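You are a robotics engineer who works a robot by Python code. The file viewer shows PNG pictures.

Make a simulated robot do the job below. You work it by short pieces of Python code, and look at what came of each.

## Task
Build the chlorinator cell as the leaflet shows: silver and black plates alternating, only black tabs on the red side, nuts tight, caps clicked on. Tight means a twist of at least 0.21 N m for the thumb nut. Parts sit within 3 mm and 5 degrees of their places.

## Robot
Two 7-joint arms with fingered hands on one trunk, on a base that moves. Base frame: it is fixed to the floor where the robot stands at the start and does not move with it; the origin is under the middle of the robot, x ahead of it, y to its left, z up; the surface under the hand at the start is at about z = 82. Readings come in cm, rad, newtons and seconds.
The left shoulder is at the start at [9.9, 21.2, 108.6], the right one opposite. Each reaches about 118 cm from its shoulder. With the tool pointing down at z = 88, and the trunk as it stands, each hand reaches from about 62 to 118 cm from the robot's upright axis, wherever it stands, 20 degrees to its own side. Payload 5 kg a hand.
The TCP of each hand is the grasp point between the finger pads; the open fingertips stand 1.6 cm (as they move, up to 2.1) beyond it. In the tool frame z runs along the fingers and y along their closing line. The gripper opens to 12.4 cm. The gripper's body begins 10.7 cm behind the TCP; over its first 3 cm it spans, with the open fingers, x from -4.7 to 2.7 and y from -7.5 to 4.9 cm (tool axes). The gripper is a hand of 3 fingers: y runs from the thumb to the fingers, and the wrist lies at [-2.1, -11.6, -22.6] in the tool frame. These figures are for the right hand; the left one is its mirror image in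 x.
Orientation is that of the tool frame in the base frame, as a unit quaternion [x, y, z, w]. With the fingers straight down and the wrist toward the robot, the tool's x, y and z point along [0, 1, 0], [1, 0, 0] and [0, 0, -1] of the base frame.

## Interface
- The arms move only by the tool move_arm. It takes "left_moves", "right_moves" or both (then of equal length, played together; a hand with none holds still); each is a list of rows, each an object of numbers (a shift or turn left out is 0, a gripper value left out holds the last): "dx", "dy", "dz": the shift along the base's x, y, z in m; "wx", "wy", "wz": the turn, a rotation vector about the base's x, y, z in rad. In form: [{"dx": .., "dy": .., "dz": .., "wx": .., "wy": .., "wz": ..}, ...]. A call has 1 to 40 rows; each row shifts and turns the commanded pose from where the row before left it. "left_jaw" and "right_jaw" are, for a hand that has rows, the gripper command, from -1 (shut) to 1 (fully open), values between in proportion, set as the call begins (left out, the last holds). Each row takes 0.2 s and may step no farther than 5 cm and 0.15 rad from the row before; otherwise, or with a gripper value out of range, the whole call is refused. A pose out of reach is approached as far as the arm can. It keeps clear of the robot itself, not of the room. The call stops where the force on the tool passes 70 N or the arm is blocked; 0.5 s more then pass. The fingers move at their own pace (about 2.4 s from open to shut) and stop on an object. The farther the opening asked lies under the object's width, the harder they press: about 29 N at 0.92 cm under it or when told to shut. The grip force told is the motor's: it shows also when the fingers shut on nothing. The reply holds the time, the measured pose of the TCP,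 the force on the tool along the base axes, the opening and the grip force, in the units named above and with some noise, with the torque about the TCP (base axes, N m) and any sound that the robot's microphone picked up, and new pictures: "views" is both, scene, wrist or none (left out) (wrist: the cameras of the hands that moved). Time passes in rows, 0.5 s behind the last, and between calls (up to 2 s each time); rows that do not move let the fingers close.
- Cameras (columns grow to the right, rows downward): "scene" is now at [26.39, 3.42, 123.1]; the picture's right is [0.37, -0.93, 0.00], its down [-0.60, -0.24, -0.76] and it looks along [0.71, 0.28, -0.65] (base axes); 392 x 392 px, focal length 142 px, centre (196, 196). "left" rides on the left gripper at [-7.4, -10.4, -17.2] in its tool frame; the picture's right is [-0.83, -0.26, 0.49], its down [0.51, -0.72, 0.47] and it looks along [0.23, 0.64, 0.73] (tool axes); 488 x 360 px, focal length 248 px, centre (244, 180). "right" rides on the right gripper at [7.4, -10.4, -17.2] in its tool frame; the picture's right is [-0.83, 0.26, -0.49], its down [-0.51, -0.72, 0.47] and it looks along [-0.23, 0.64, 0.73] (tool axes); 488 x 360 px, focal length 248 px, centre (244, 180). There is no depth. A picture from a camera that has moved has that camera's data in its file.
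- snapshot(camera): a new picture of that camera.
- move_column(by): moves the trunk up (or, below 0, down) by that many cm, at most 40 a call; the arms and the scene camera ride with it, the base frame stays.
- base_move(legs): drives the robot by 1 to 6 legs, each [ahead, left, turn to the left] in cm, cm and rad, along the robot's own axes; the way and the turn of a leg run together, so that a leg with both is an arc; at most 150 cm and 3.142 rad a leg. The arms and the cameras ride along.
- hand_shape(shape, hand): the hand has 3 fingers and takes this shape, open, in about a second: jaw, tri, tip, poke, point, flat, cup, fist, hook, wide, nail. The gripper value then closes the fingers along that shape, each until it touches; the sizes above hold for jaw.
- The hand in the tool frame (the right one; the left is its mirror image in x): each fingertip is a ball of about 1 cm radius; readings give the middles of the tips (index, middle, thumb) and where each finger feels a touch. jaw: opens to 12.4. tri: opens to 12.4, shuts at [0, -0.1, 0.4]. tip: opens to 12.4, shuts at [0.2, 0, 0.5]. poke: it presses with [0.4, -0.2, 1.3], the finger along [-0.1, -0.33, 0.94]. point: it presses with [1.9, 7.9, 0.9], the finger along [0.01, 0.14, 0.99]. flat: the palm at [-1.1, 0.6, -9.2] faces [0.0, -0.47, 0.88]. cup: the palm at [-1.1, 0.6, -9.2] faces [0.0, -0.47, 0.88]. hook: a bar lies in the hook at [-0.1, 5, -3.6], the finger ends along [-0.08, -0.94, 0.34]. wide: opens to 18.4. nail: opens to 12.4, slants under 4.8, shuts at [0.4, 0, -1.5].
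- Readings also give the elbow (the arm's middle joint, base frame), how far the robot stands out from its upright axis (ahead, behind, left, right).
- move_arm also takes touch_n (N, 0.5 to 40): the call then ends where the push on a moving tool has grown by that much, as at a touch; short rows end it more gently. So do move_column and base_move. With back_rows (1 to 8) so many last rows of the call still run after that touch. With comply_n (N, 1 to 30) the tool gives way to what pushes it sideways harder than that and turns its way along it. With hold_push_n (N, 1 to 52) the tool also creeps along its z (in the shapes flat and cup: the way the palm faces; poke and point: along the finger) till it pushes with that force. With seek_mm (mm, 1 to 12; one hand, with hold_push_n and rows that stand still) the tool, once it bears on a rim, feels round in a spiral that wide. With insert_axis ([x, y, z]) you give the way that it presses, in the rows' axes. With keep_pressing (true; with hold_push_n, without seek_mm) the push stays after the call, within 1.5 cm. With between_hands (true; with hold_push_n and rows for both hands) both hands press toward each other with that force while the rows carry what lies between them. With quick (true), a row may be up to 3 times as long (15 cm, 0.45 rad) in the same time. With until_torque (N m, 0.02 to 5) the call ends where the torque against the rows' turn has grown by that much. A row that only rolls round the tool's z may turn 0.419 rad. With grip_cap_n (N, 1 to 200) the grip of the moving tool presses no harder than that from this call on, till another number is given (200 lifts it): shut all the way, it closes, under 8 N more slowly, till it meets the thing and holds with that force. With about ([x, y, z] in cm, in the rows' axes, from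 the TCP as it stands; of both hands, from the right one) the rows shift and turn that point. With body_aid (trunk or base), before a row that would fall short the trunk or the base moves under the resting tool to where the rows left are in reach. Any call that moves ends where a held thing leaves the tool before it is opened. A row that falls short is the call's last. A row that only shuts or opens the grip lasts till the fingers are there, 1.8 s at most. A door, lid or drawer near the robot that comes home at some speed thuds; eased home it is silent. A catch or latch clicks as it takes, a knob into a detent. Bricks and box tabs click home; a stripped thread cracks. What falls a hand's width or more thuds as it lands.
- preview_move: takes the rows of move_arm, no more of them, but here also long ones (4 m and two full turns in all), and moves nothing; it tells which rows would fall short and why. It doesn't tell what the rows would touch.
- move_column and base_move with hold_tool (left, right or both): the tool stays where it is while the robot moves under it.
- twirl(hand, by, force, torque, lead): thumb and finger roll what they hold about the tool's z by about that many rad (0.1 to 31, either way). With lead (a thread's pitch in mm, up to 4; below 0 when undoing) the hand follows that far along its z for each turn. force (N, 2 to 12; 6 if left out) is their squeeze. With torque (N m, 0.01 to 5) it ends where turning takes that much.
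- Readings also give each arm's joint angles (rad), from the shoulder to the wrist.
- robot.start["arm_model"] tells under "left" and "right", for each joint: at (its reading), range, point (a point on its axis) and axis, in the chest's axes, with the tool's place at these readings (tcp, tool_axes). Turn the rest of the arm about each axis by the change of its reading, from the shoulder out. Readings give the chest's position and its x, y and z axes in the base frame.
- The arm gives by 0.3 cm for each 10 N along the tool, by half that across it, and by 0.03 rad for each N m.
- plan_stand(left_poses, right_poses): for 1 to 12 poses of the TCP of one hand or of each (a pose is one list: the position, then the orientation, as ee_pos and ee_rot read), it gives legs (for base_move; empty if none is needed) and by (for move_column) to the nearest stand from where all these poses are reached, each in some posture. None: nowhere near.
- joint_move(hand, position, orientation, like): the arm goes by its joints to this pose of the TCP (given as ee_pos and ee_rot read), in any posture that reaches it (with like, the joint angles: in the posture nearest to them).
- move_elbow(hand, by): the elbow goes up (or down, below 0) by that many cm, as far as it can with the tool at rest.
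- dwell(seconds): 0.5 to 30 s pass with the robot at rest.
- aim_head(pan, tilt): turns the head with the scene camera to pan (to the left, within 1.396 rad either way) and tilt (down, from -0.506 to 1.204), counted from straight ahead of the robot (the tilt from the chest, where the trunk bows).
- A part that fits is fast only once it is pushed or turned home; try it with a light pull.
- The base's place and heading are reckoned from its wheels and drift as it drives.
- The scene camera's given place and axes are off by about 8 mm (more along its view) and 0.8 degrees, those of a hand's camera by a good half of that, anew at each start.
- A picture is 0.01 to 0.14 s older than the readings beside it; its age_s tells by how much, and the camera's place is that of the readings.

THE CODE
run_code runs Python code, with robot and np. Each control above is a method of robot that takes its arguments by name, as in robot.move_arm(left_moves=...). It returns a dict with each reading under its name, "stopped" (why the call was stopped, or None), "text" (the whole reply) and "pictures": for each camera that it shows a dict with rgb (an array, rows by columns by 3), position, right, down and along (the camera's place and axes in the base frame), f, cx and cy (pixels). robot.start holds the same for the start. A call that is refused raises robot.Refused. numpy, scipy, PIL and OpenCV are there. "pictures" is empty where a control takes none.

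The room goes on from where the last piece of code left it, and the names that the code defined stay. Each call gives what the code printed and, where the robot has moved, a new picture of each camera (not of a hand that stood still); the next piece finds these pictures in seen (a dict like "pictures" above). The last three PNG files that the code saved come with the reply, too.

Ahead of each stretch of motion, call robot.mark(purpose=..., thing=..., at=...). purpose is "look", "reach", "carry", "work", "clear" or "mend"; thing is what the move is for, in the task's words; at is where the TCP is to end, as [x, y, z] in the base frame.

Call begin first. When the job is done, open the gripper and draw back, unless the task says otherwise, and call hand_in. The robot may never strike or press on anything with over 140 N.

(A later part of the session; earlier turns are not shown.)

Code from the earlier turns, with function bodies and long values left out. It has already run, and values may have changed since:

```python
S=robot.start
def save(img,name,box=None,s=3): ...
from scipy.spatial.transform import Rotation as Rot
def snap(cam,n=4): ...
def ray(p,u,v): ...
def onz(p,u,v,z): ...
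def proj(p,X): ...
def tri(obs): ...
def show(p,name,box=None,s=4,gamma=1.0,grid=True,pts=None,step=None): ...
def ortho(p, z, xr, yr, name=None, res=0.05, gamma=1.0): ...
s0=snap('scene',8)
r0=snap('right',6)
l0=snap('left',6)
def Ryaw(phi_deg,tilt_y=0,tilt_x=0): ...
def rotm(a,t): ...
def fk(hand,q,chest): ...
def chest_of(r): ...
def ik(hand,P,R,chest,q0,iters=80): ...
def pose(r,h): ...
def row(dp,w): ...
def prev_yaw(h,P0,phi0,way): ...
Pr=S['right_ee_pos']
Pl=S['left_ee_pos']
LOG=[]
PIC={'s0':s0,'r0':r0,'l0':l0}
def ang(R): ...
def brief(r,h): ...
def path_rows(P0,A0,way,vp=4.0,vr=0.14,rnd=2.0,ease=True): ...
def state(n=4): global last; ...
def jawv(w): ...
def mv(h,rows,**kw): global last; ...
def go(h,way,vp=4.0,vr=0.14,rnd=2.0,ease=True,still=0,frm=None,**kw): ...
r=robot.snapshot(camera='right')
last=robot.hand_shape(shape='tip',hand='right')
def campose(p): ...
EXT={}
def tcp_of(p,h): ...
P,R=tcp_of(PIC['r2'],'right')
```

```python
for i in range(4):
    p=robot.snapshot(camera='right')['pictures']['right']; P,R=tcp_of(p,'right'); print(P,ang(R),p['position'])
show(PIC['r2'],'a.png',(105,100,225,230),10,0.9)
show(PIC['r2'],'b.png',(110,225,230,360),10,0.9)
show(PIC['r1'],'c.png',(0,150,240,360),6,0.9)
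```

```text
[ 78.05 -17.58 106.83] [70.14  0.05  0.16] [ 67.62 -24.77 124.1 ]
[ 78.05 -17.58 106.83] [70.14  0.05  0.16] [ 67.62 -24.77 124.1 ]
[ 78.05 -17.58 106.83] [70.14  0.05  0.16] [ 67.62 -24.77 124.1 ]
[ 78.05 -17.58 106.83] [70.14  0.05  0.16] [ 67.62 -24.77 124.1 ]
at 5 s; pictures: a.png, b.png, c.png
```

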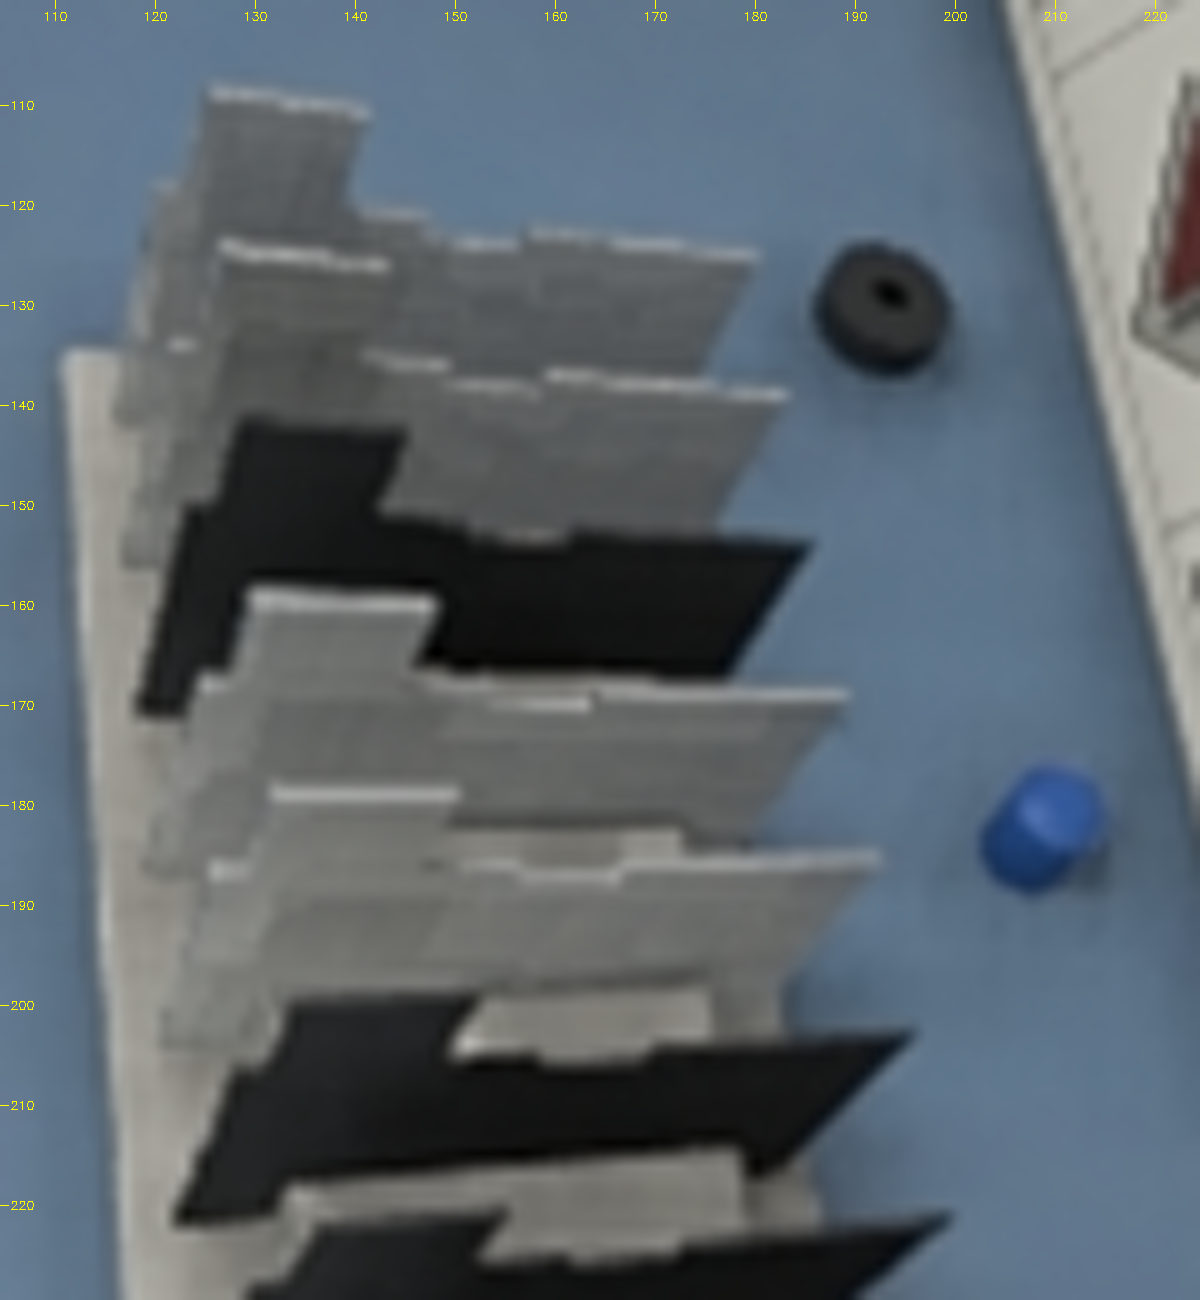

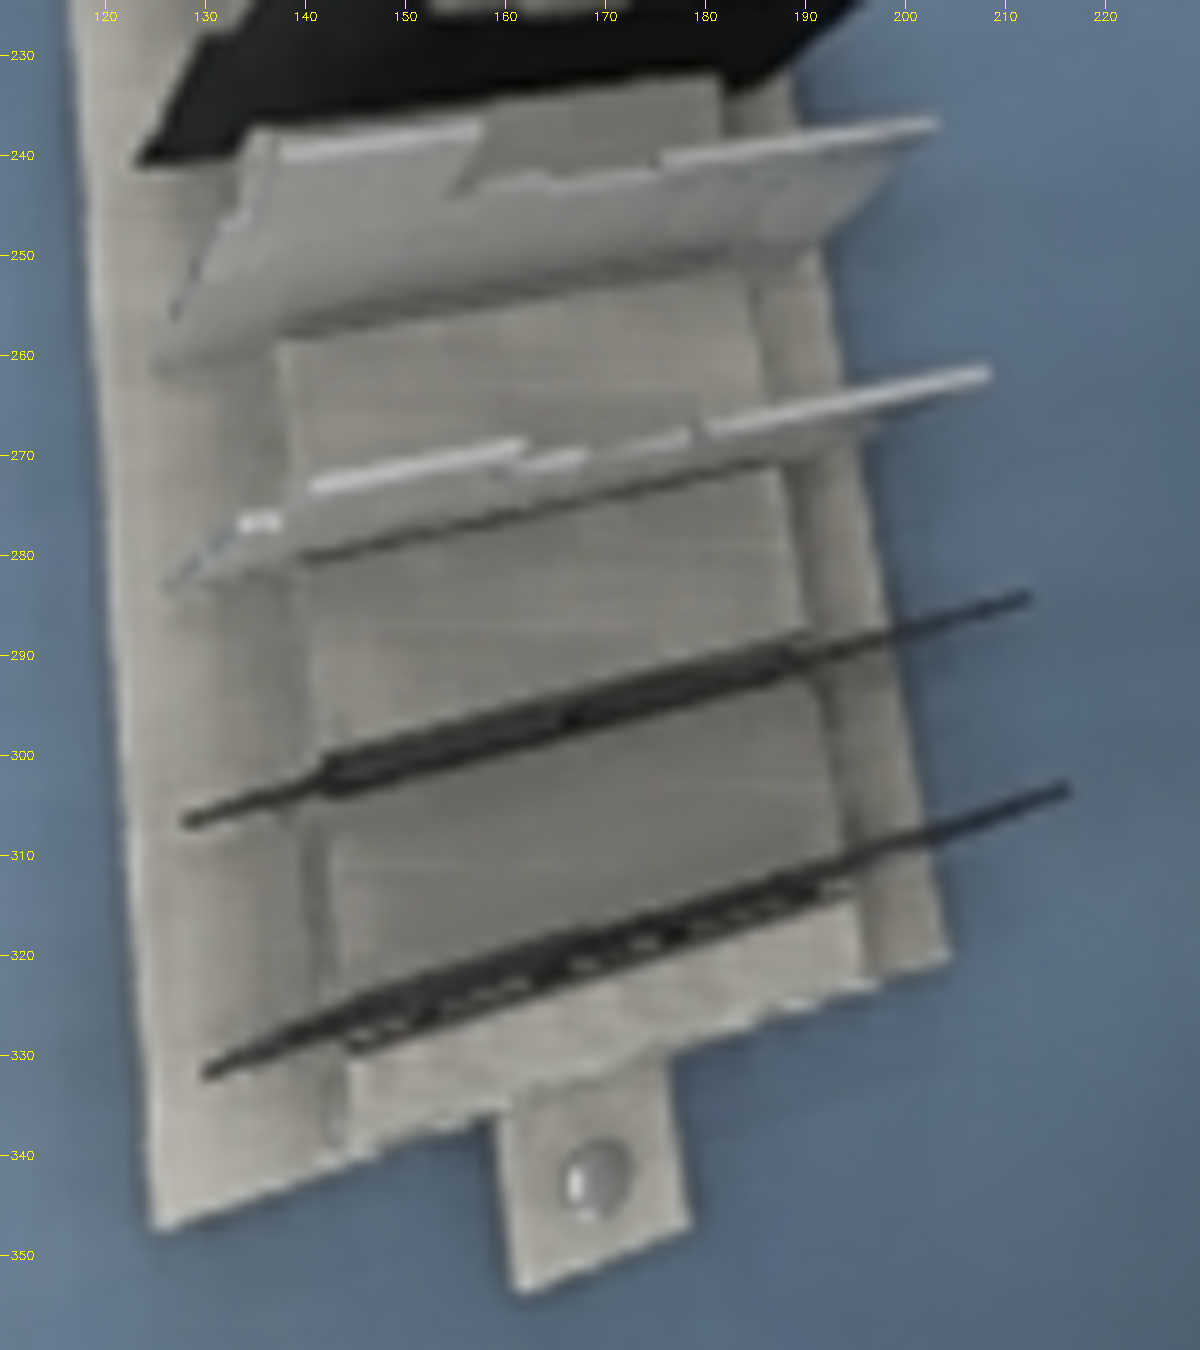

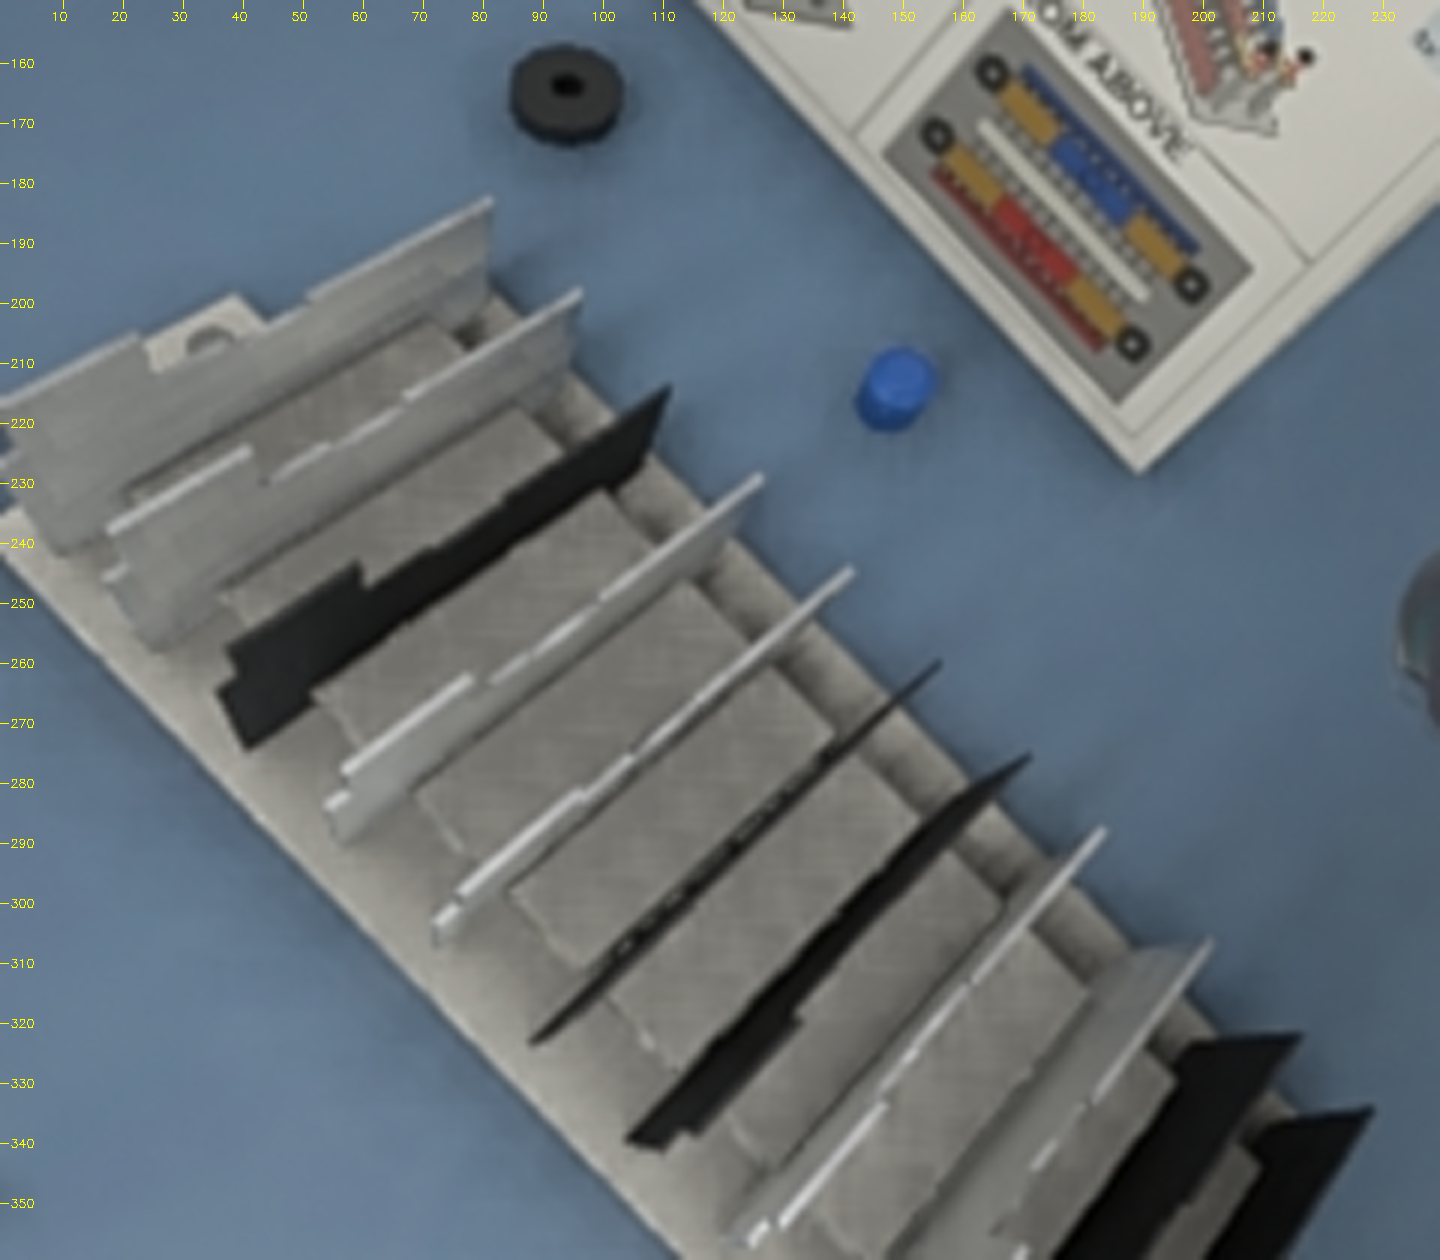

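```python
print(l0['position'],S['pictures']['left']['position'],robot.snapshot(camera='left')['pictures']['left']['position'])
print(r0['position'],S['pictures']['right']['position'])
print(seen['right']['position'] if 'right' in seen else seen.keys())
OBS={}  # name -> {pic:(u,v)}
def ob(pic,**kw):
    for k,v in kw.items(): OBS.setdefault(k,{})[pic]=v
ob('r0',F1=(55.8,303),F2=(84.3,305),F3=(110.8,308),F4=(135.5,310.3),F5=(158.3,312),F6=(180,314),F7=(200,316),nutA=(40.0,261.5),screwL=(13,351))
ob('r1',F1=(81.5,183),F2=(96.5,197.8),F3=(111.3,213.5),F4=(126.5,228.8),F5=(141.7,244.3),F6=(156.3,259.5),F7=(171.3,275.2),F8=(183.6,287.5),F9=(201.3,306),F10=(216.5,321.7),F11=(228.5,334),nutA=(94,163.6),
   Ta2=(17.5,237.8),Tb2=(41.3,224.5),Ta4=(56.7,278.3),Tb4=(78,262.5),Ta5=(76,298.5),Tb5=(96.5,281.7),Ta8=(129.5,353.8),Tb8=(147,333.5),Tb1=(22.3,205.2),Ta3=(37,257.8),Tb3=(59.5,243),
   N3=(40.5,274.5),S3=(35.6,264.8),S2=(16.7,246),S4=(53.8,284.3),S5=(72.2,304),S8=(124.5,356.8),leafBR=(189.3,228.3))
ob('r2',F1=(180.3,125),F2=(183.3,139),F3=(185.8,153.6),F4=(189.3,169),F5=(192.7,185.2),F6=(196,202.6),F7=(199.8,221),F8=(203.3,236.8),F9=(208.5,261.7),F10=(212.5,284.3),F11=(216.5,303.4),nutA=(193.6,128.7),
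   Ta1=(125.5,108.6),Tb1=(141.4,110.6),Ta2=(126.5,124.2),Tb2=(143.3,126),Ta3=(128.2,141.3),Tb3=(145.3,142.6),Ta4=(129.5,159.2),Tb4=(148,160),Ta5=(131.6,179),Tb5=(150.3,178.8),Ta8=(137.7,240),Tb8=(157.6,237.4),Ta9=(140.6,273.2),Tb9=(162,268.8),
   N3=(118,171.2),S3=(122.8,150.2),S2=(121.4,133.8),S4=(124.4,167.8),S5=(125.4,186.5),S8=(131.6,246.8),S9=(133.3,276.8),N6=(121.7,222),N7=(123,241.2))
for k,o in OBS.items():
    if len(o)>1: print(k,*tri([(PIC[p],*uv) for p,uv in o.items()]))
```

```text
[ 45.19  54.11 127.01] [ 45.19  54.11 127.01] [ 45.21  54.11 126.99]
[ 72.12   3.   129.89] [ 72.12   3.   129.89]
[ 67.62 -24.77 124.1 ]
F1 [74.68  7.27 90.37] [array([ 0.9, -0.8]), array([-0.7,  0.1]), array([-0.2, -0.1])]
F2 [75.54  4.42 90.29] [array([ 0.6, -0.8]), array([-0.5,  0.4]), array([-0.2, -0.2])]
F3 [76.28  1.45 90.32] [array([ 0.6, -0.8]), array([-0.6,  0.5]), array([-0. , -0.2])]
F4 [77.09 -1.5  90.39] [array([ 0.6, -1. ]), array([-0.6,  0.5]), array([-0.2, -0.3])]
F5 [77.92 -4.41 90.39] [array([ 0.6, -0.8]), array([-0.7,  0.3]), array([-0.1, -0.1])]
F6 [78.69 -7.34 90.43] [array([ 0.2, -0.6]), array([-0.4,  0.6]), array([ 0. , -0.3])]
F7 [ 79.46 -10.28  90.47] [array([ 0.3, -0.6]), array([-0.4,  0.5]), array([-0.1, -0.2])]
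nutA [78.78 12.91 84.69] [array([ 0.6, -0.8]), array([-0.5,  0.4]), array([-0.1, -0.2])]
F8 [ 80.26 -12.6   90.3 ] [array([-0.2,  0.1]), array([0.2, 0. ])]
F9 [ 81.22 -16.1   90.28] [array([-0.,  0.]), array([ 0., -0.])]
F10 [ 81.98 -19.06  90.31] [array([-0.3,  0.2]), array([0.3, 0. ])]
F11 [ 82.63 -21.41  90.3 ] [array([-0.3,  0.2]), array([0.3, 0. ])]
Ta2 [66.53  1.86 92.6 ] [array([-0.,  0.]), array([0., 0.])]
Tb2 [68.79  2.38 92.74] [array([-0.2,  0.1]), array([0.1, 0. ])]
Ta4 [68.1  -4.07 92.72] [array([-0.4,  0.2]), array([0.3, 0.1])]
Tb4 [70.4  -3.48 92.78] [array([ 0., -0.]), array([-0., -0.])]
Ta5 [68.91 -6.98 92.64] [array([-0.1,  0.1]), array([0.1, 0. ])]
Tb5 [71.18 -6.43 92.82] [array([-0.1,  0. ]), array([0., 0.])]
Ta8 [ 71.1  -15.01  92.79] [array([-0.1,  0. ]), array([ 0., -0.])]
Tb8 [ 73.35 -14.4   92.82] [array([-0.3,  0.2]), array([0.3, 0. ])]
Tb1 [67.98  5.43 92.6 ] [array([ 0.1, -0. ]), array([-0.1, -0. ])]
Ta3 [67.33 -1.05 92.55] [array([-0.,  0.]), array([-0., -0.])]
Tb3 [69.59 -0.43 92.55] [array([-0.3,  0.1]), array([0.2, 0. ])]
N3 [66.94 -0.75 83.24] [array([ 0., -0.]), array([-0., -0.])]
S3 [66.95 -1.05 90.07] [array([-0.2,  0.1]), array([0.2, 0. ])]
S2 [66.12  1.9  90.01] [array([ 0., -0.]), array([-0., -0.])]
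S4 [67.74 -4.06 90.2 ] [array([-0.,  0.]), array([-0., -0.])]
S5 [68.48 -7.07 90.37] [array([-0.3,  0.2]), array([0.2, 0. ])]
S8 [ 70.8  -15.21  90.43] [array([-0.,  0.]), array([ 0., -0.])]
at 5 s; pictures: none, as the robot has not moved
```

```python
def cur(h):
    p=robot.snapshot(camera=h)['pictures'][h]; return tcp_of(p,h)
r=go('right',[([74.85,-23.5,99],105)],still=1,views='wrist')
p=r['pictures']['right']; P,R=tcp_of(p,'right'); print(P,ang(R),p['age_s'])
PIC['r3']=snap('right',4); show(PIC['r3'],'a.png',s=3,gamma=0.8)
P,R=tcp_of(PIC['r3'],'right'); print(P,ang(R)); print(last['right_fingertips'], last['chest position'],last['right_joint angles'])
```

```text
t=6.5 right P=[ 74.93 -23.46  99.08] ang=[104.95  -0.1    0.13] F=[0.3 0.5 0. ] T=[0.01 0.03 0.01] open=1.18 grip=0.1 stop=None
   > right joints allow a turn about the tool's z of: [4.189, -1.92]
[ 74.93 -23.55  99.04] [104.83   0.02   0.2 ] 0.035
[ 74.93 -23.55  99.04] [104.83   0.02   0.2 ]
[[0.29, 1.61, 0.57], [-1.25, -0.41, -5.77], [0.08, -1.82, 0.43]] [8.22, 0.08, 110.03] [1.897, 0.754, -0.794, 1.494, 1.897, -1.819, -1.014]
at 7 s; pictures: scene, right, a.png
```

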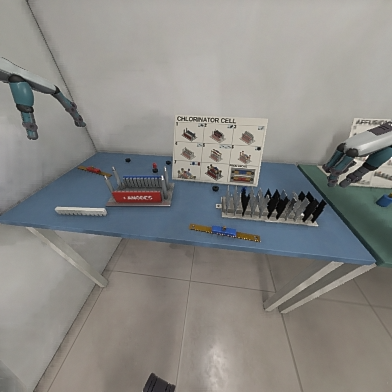

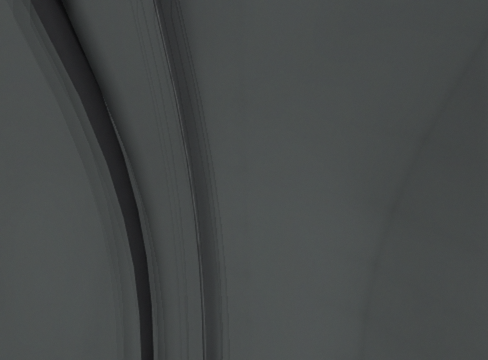

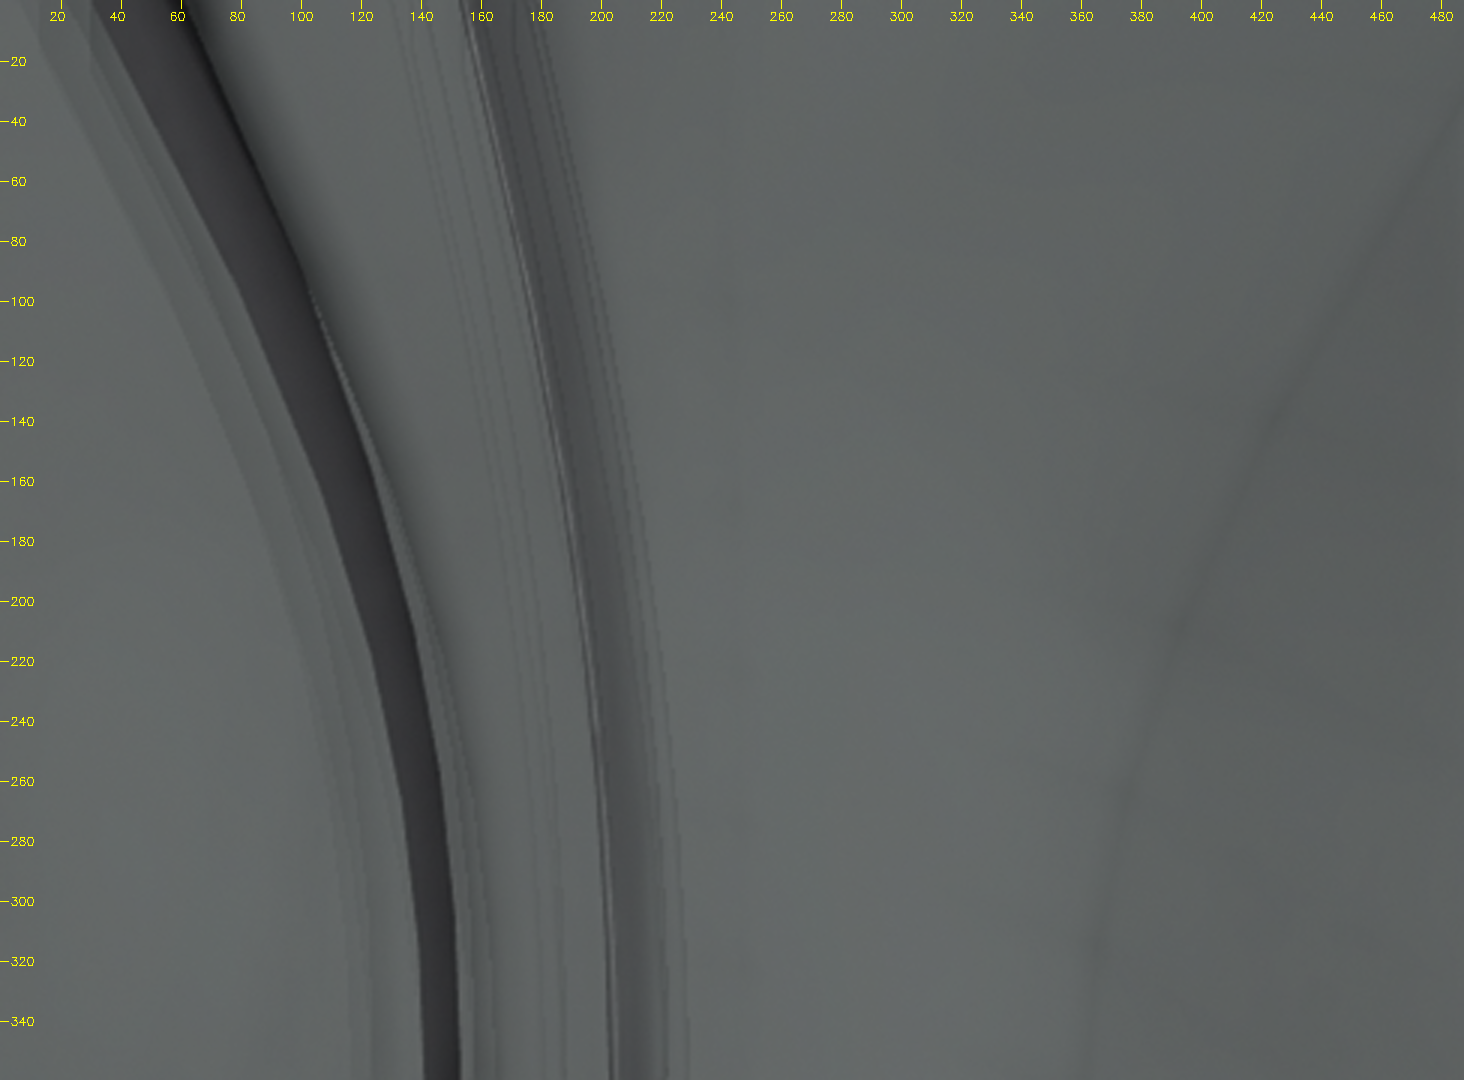

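```python
def camclear(h,q,ch):
    P,R,pts,ax=fk(h,q,ch); c=P+R@EXT[h][0]; w=pts[5]; a=-ax[4] if (pts[4]-w)@ax[4]<0 else ax[4]
    s=(c-w)@a; return np.linalg.norm(c-w-max(s,0)*a),s
for h,r in LOG: print(r['right_joint angles'],np.round(camclear('right',r['right_joint angles'],chest_of(r)),1),r['right_elbow'])
def selfmotion(h,q,ch,n=14,step=0.12):
    P,R,_,_=fk(h,q,ch); out=[]; q=np.array(q,float); prevn=None
    for i in range(n):
        p,r,pts,ax=fk(h,q,ch); J=np.r_[np.cross(ax,p-pts).T/30,ax.T]; nv=np.linalg.svd(J)[2][-1]
        if prevn is None:
            if fk(h,q+0.01*nv,ch)[2][3][2]<pts[3][2]: nv=-nv
        elif nv@prevn<0: nv=-nv
        prevn=nv; q=q+step*nv
        for _ in range(4):
            p,r,pts,ax=fk(h,q,ch); J=np.r_[np.cross(ax,p-pts).T/30,ax.T]
            q=q+np.linalg.pinv(J)@np.r_[(P-p)/30,Rot.from_matrix(R@r.T).as_rotvec()]
        print(q,pts[3],np.round(camclear(h,q,ch),1))
selfmotion('right',last['right_joint angles'],chest_of(last),10,0.15)
print(robot.plan_stand(right_poses=[list(np.r_[[67.4,6,92],Rot.from_matrix(Ryaw(-75)).as_quat()]),list(np.r_[[63,51,104],Rot.from_matrix(Ryaw(113)).as_quat()])])['text'])
```

```text
[1.998, 0.565, -0.717, 1.686, 1.215, -1.703, 0.281] [11.   0.2] [51.17, -44.93, 102.62]
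[1.913, 0.635, -0.623, 1.58, 1.567, -1.738, -0.375] [9.  6.3] [49.01, -47.85, 100.25]
[1.897, 0.754, -0.794, 1.494, 1.897, -1.819, -1.014] [ 4.1 10.2] [45.61, -52.08, 100.35]
[ 1.96  0.79 -0.9   1.49  1.95 -1.76 -1.04] [ 44.95 -53.13 102.37] [ 4.3 10.1]
[ 2.02  0.82 -1.01  1.49  2.01 -1.71 -1.06] [ 44.41 -54.06 104.42] [ 4.5 10. ]
[ 2.08  0.85 -1.11  1.49  2.06 -1.66 -1.08] [ 43.9  -54.79 106.46] [4.8 9.9]
[ 2.15  0.87 -1.22  1.49  2.11 -1.62 -1.11] [ 43.43 -55.34 108.48] [5.1 9.7]
[ 2.22  0.88 -1.33  1.49  2.16 -1.57 -1.14] [ 42.99 -55.73 110.48] [5.4 9.6]
[ 2.3   0.89 -1.44  1.49  2.21 -1.53 -1.17] [ 42.59 -55.96 112.45] [5.6 9.4]
[ 2.37  0.89 -1.55  1.49  2.26 -1.49 -1.2 ] [ 42.21 -56.05 114.42] [5.9 9.3]
[ 2.44  0.89 -1.66  1.49  2.32 -1.45 -1.23] [ 41.86 -56.01 116.39] [6.2 9.1]
[ 2.51  0.88 -1.77  1.49  2.37 -1.42 -1.26] [ 41.54 -55.83 118.35] [6.4 8.9]
[ 2.58  0.87 -1.88  1.49  2.43 -1.39 -1.3 ] [ 41.23 -55.5  120.33] [6.7 8.7]
legs: [[7.5, 15.0, 0.0]]
by: 0.0
at 7 s; pictures: scene
```

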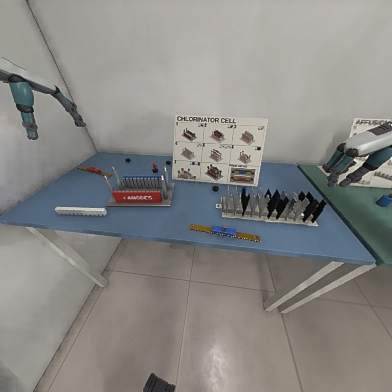

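```python
robot.mark(purpose='reach',thing='black plate',at=[74.85,-23.5,92])
last=robot.move_elbow(hand='right',by=22); brief(last,'right'); print(last['right_elbow'],last['right_joint angles'],last['chest position'],camclear('right',last['right_joint angles'],chest_of(last)))
PIC['r3']=snap('right',4); show(PIC['r3'],'a.png',s=3,gamma=0.8)
P,R=tcp_of(PIC['r3'],'right'); print(P,ang(R))
```

```text
t=9.1 right P=[ 74.97 -23.45  98.95] ang=[104.7   -0.07   0.36] F=[ 1.1 -0.2  0.3] T=[0.04 0.04 0.01] open=1.18 grip=0.2 stop=None
[41.2, -55.44, 121.89] [2.63, 0.86, -1.951, 1.496, 2.468, -1.361, -1.325] [8.27, 0.05, 110.04] (np.float64(6.918942388917408), np.float64(8.53091299257624))
[ 75.07 -23.43  98.95] [104.68   0.02   0.08]
at 9 s; pictures: scene, a.png
```

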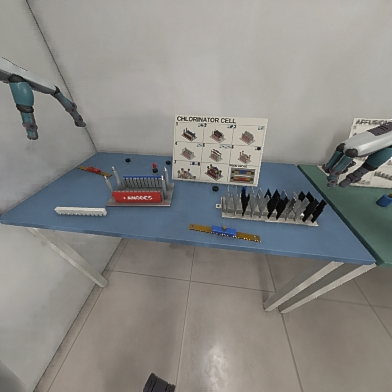

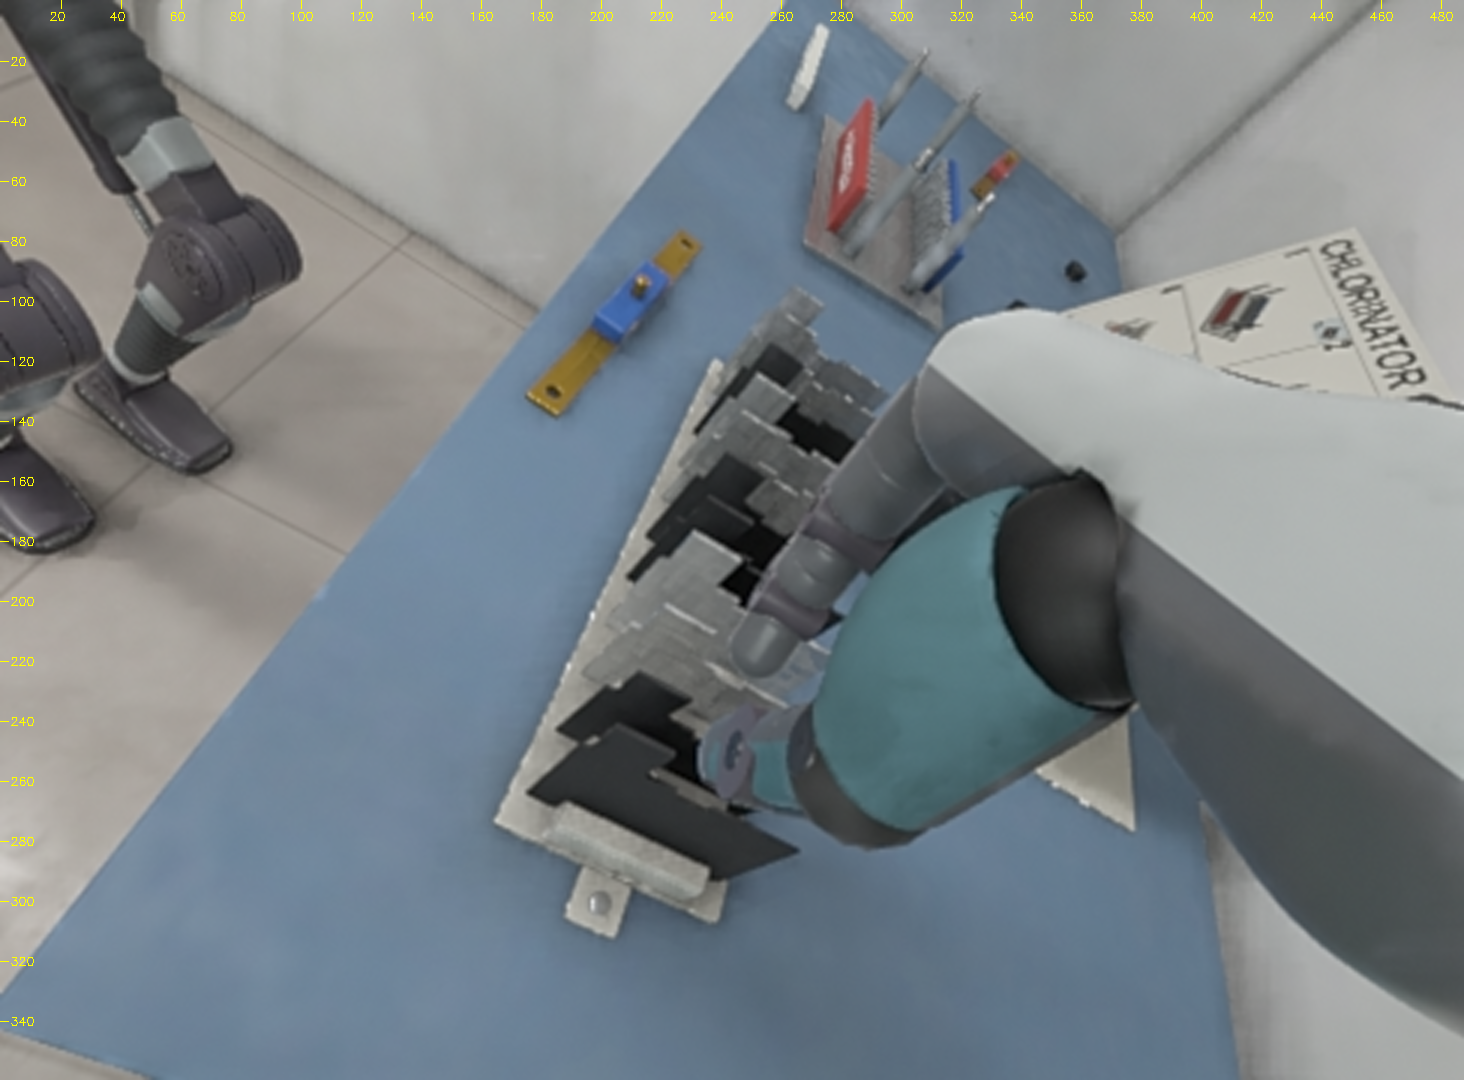

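```python
show(PIC['r3'],'a.png',(155,190,285,320),10,0.7)
show(PIC['r3'],'b.png',(165,0,345,150),8,0.9)
show(PIC['r2'],'c.png',(35,0,235,205),7,0.9)
```

```text
at 9 s; pictures: a.png, b.png, c.png
```

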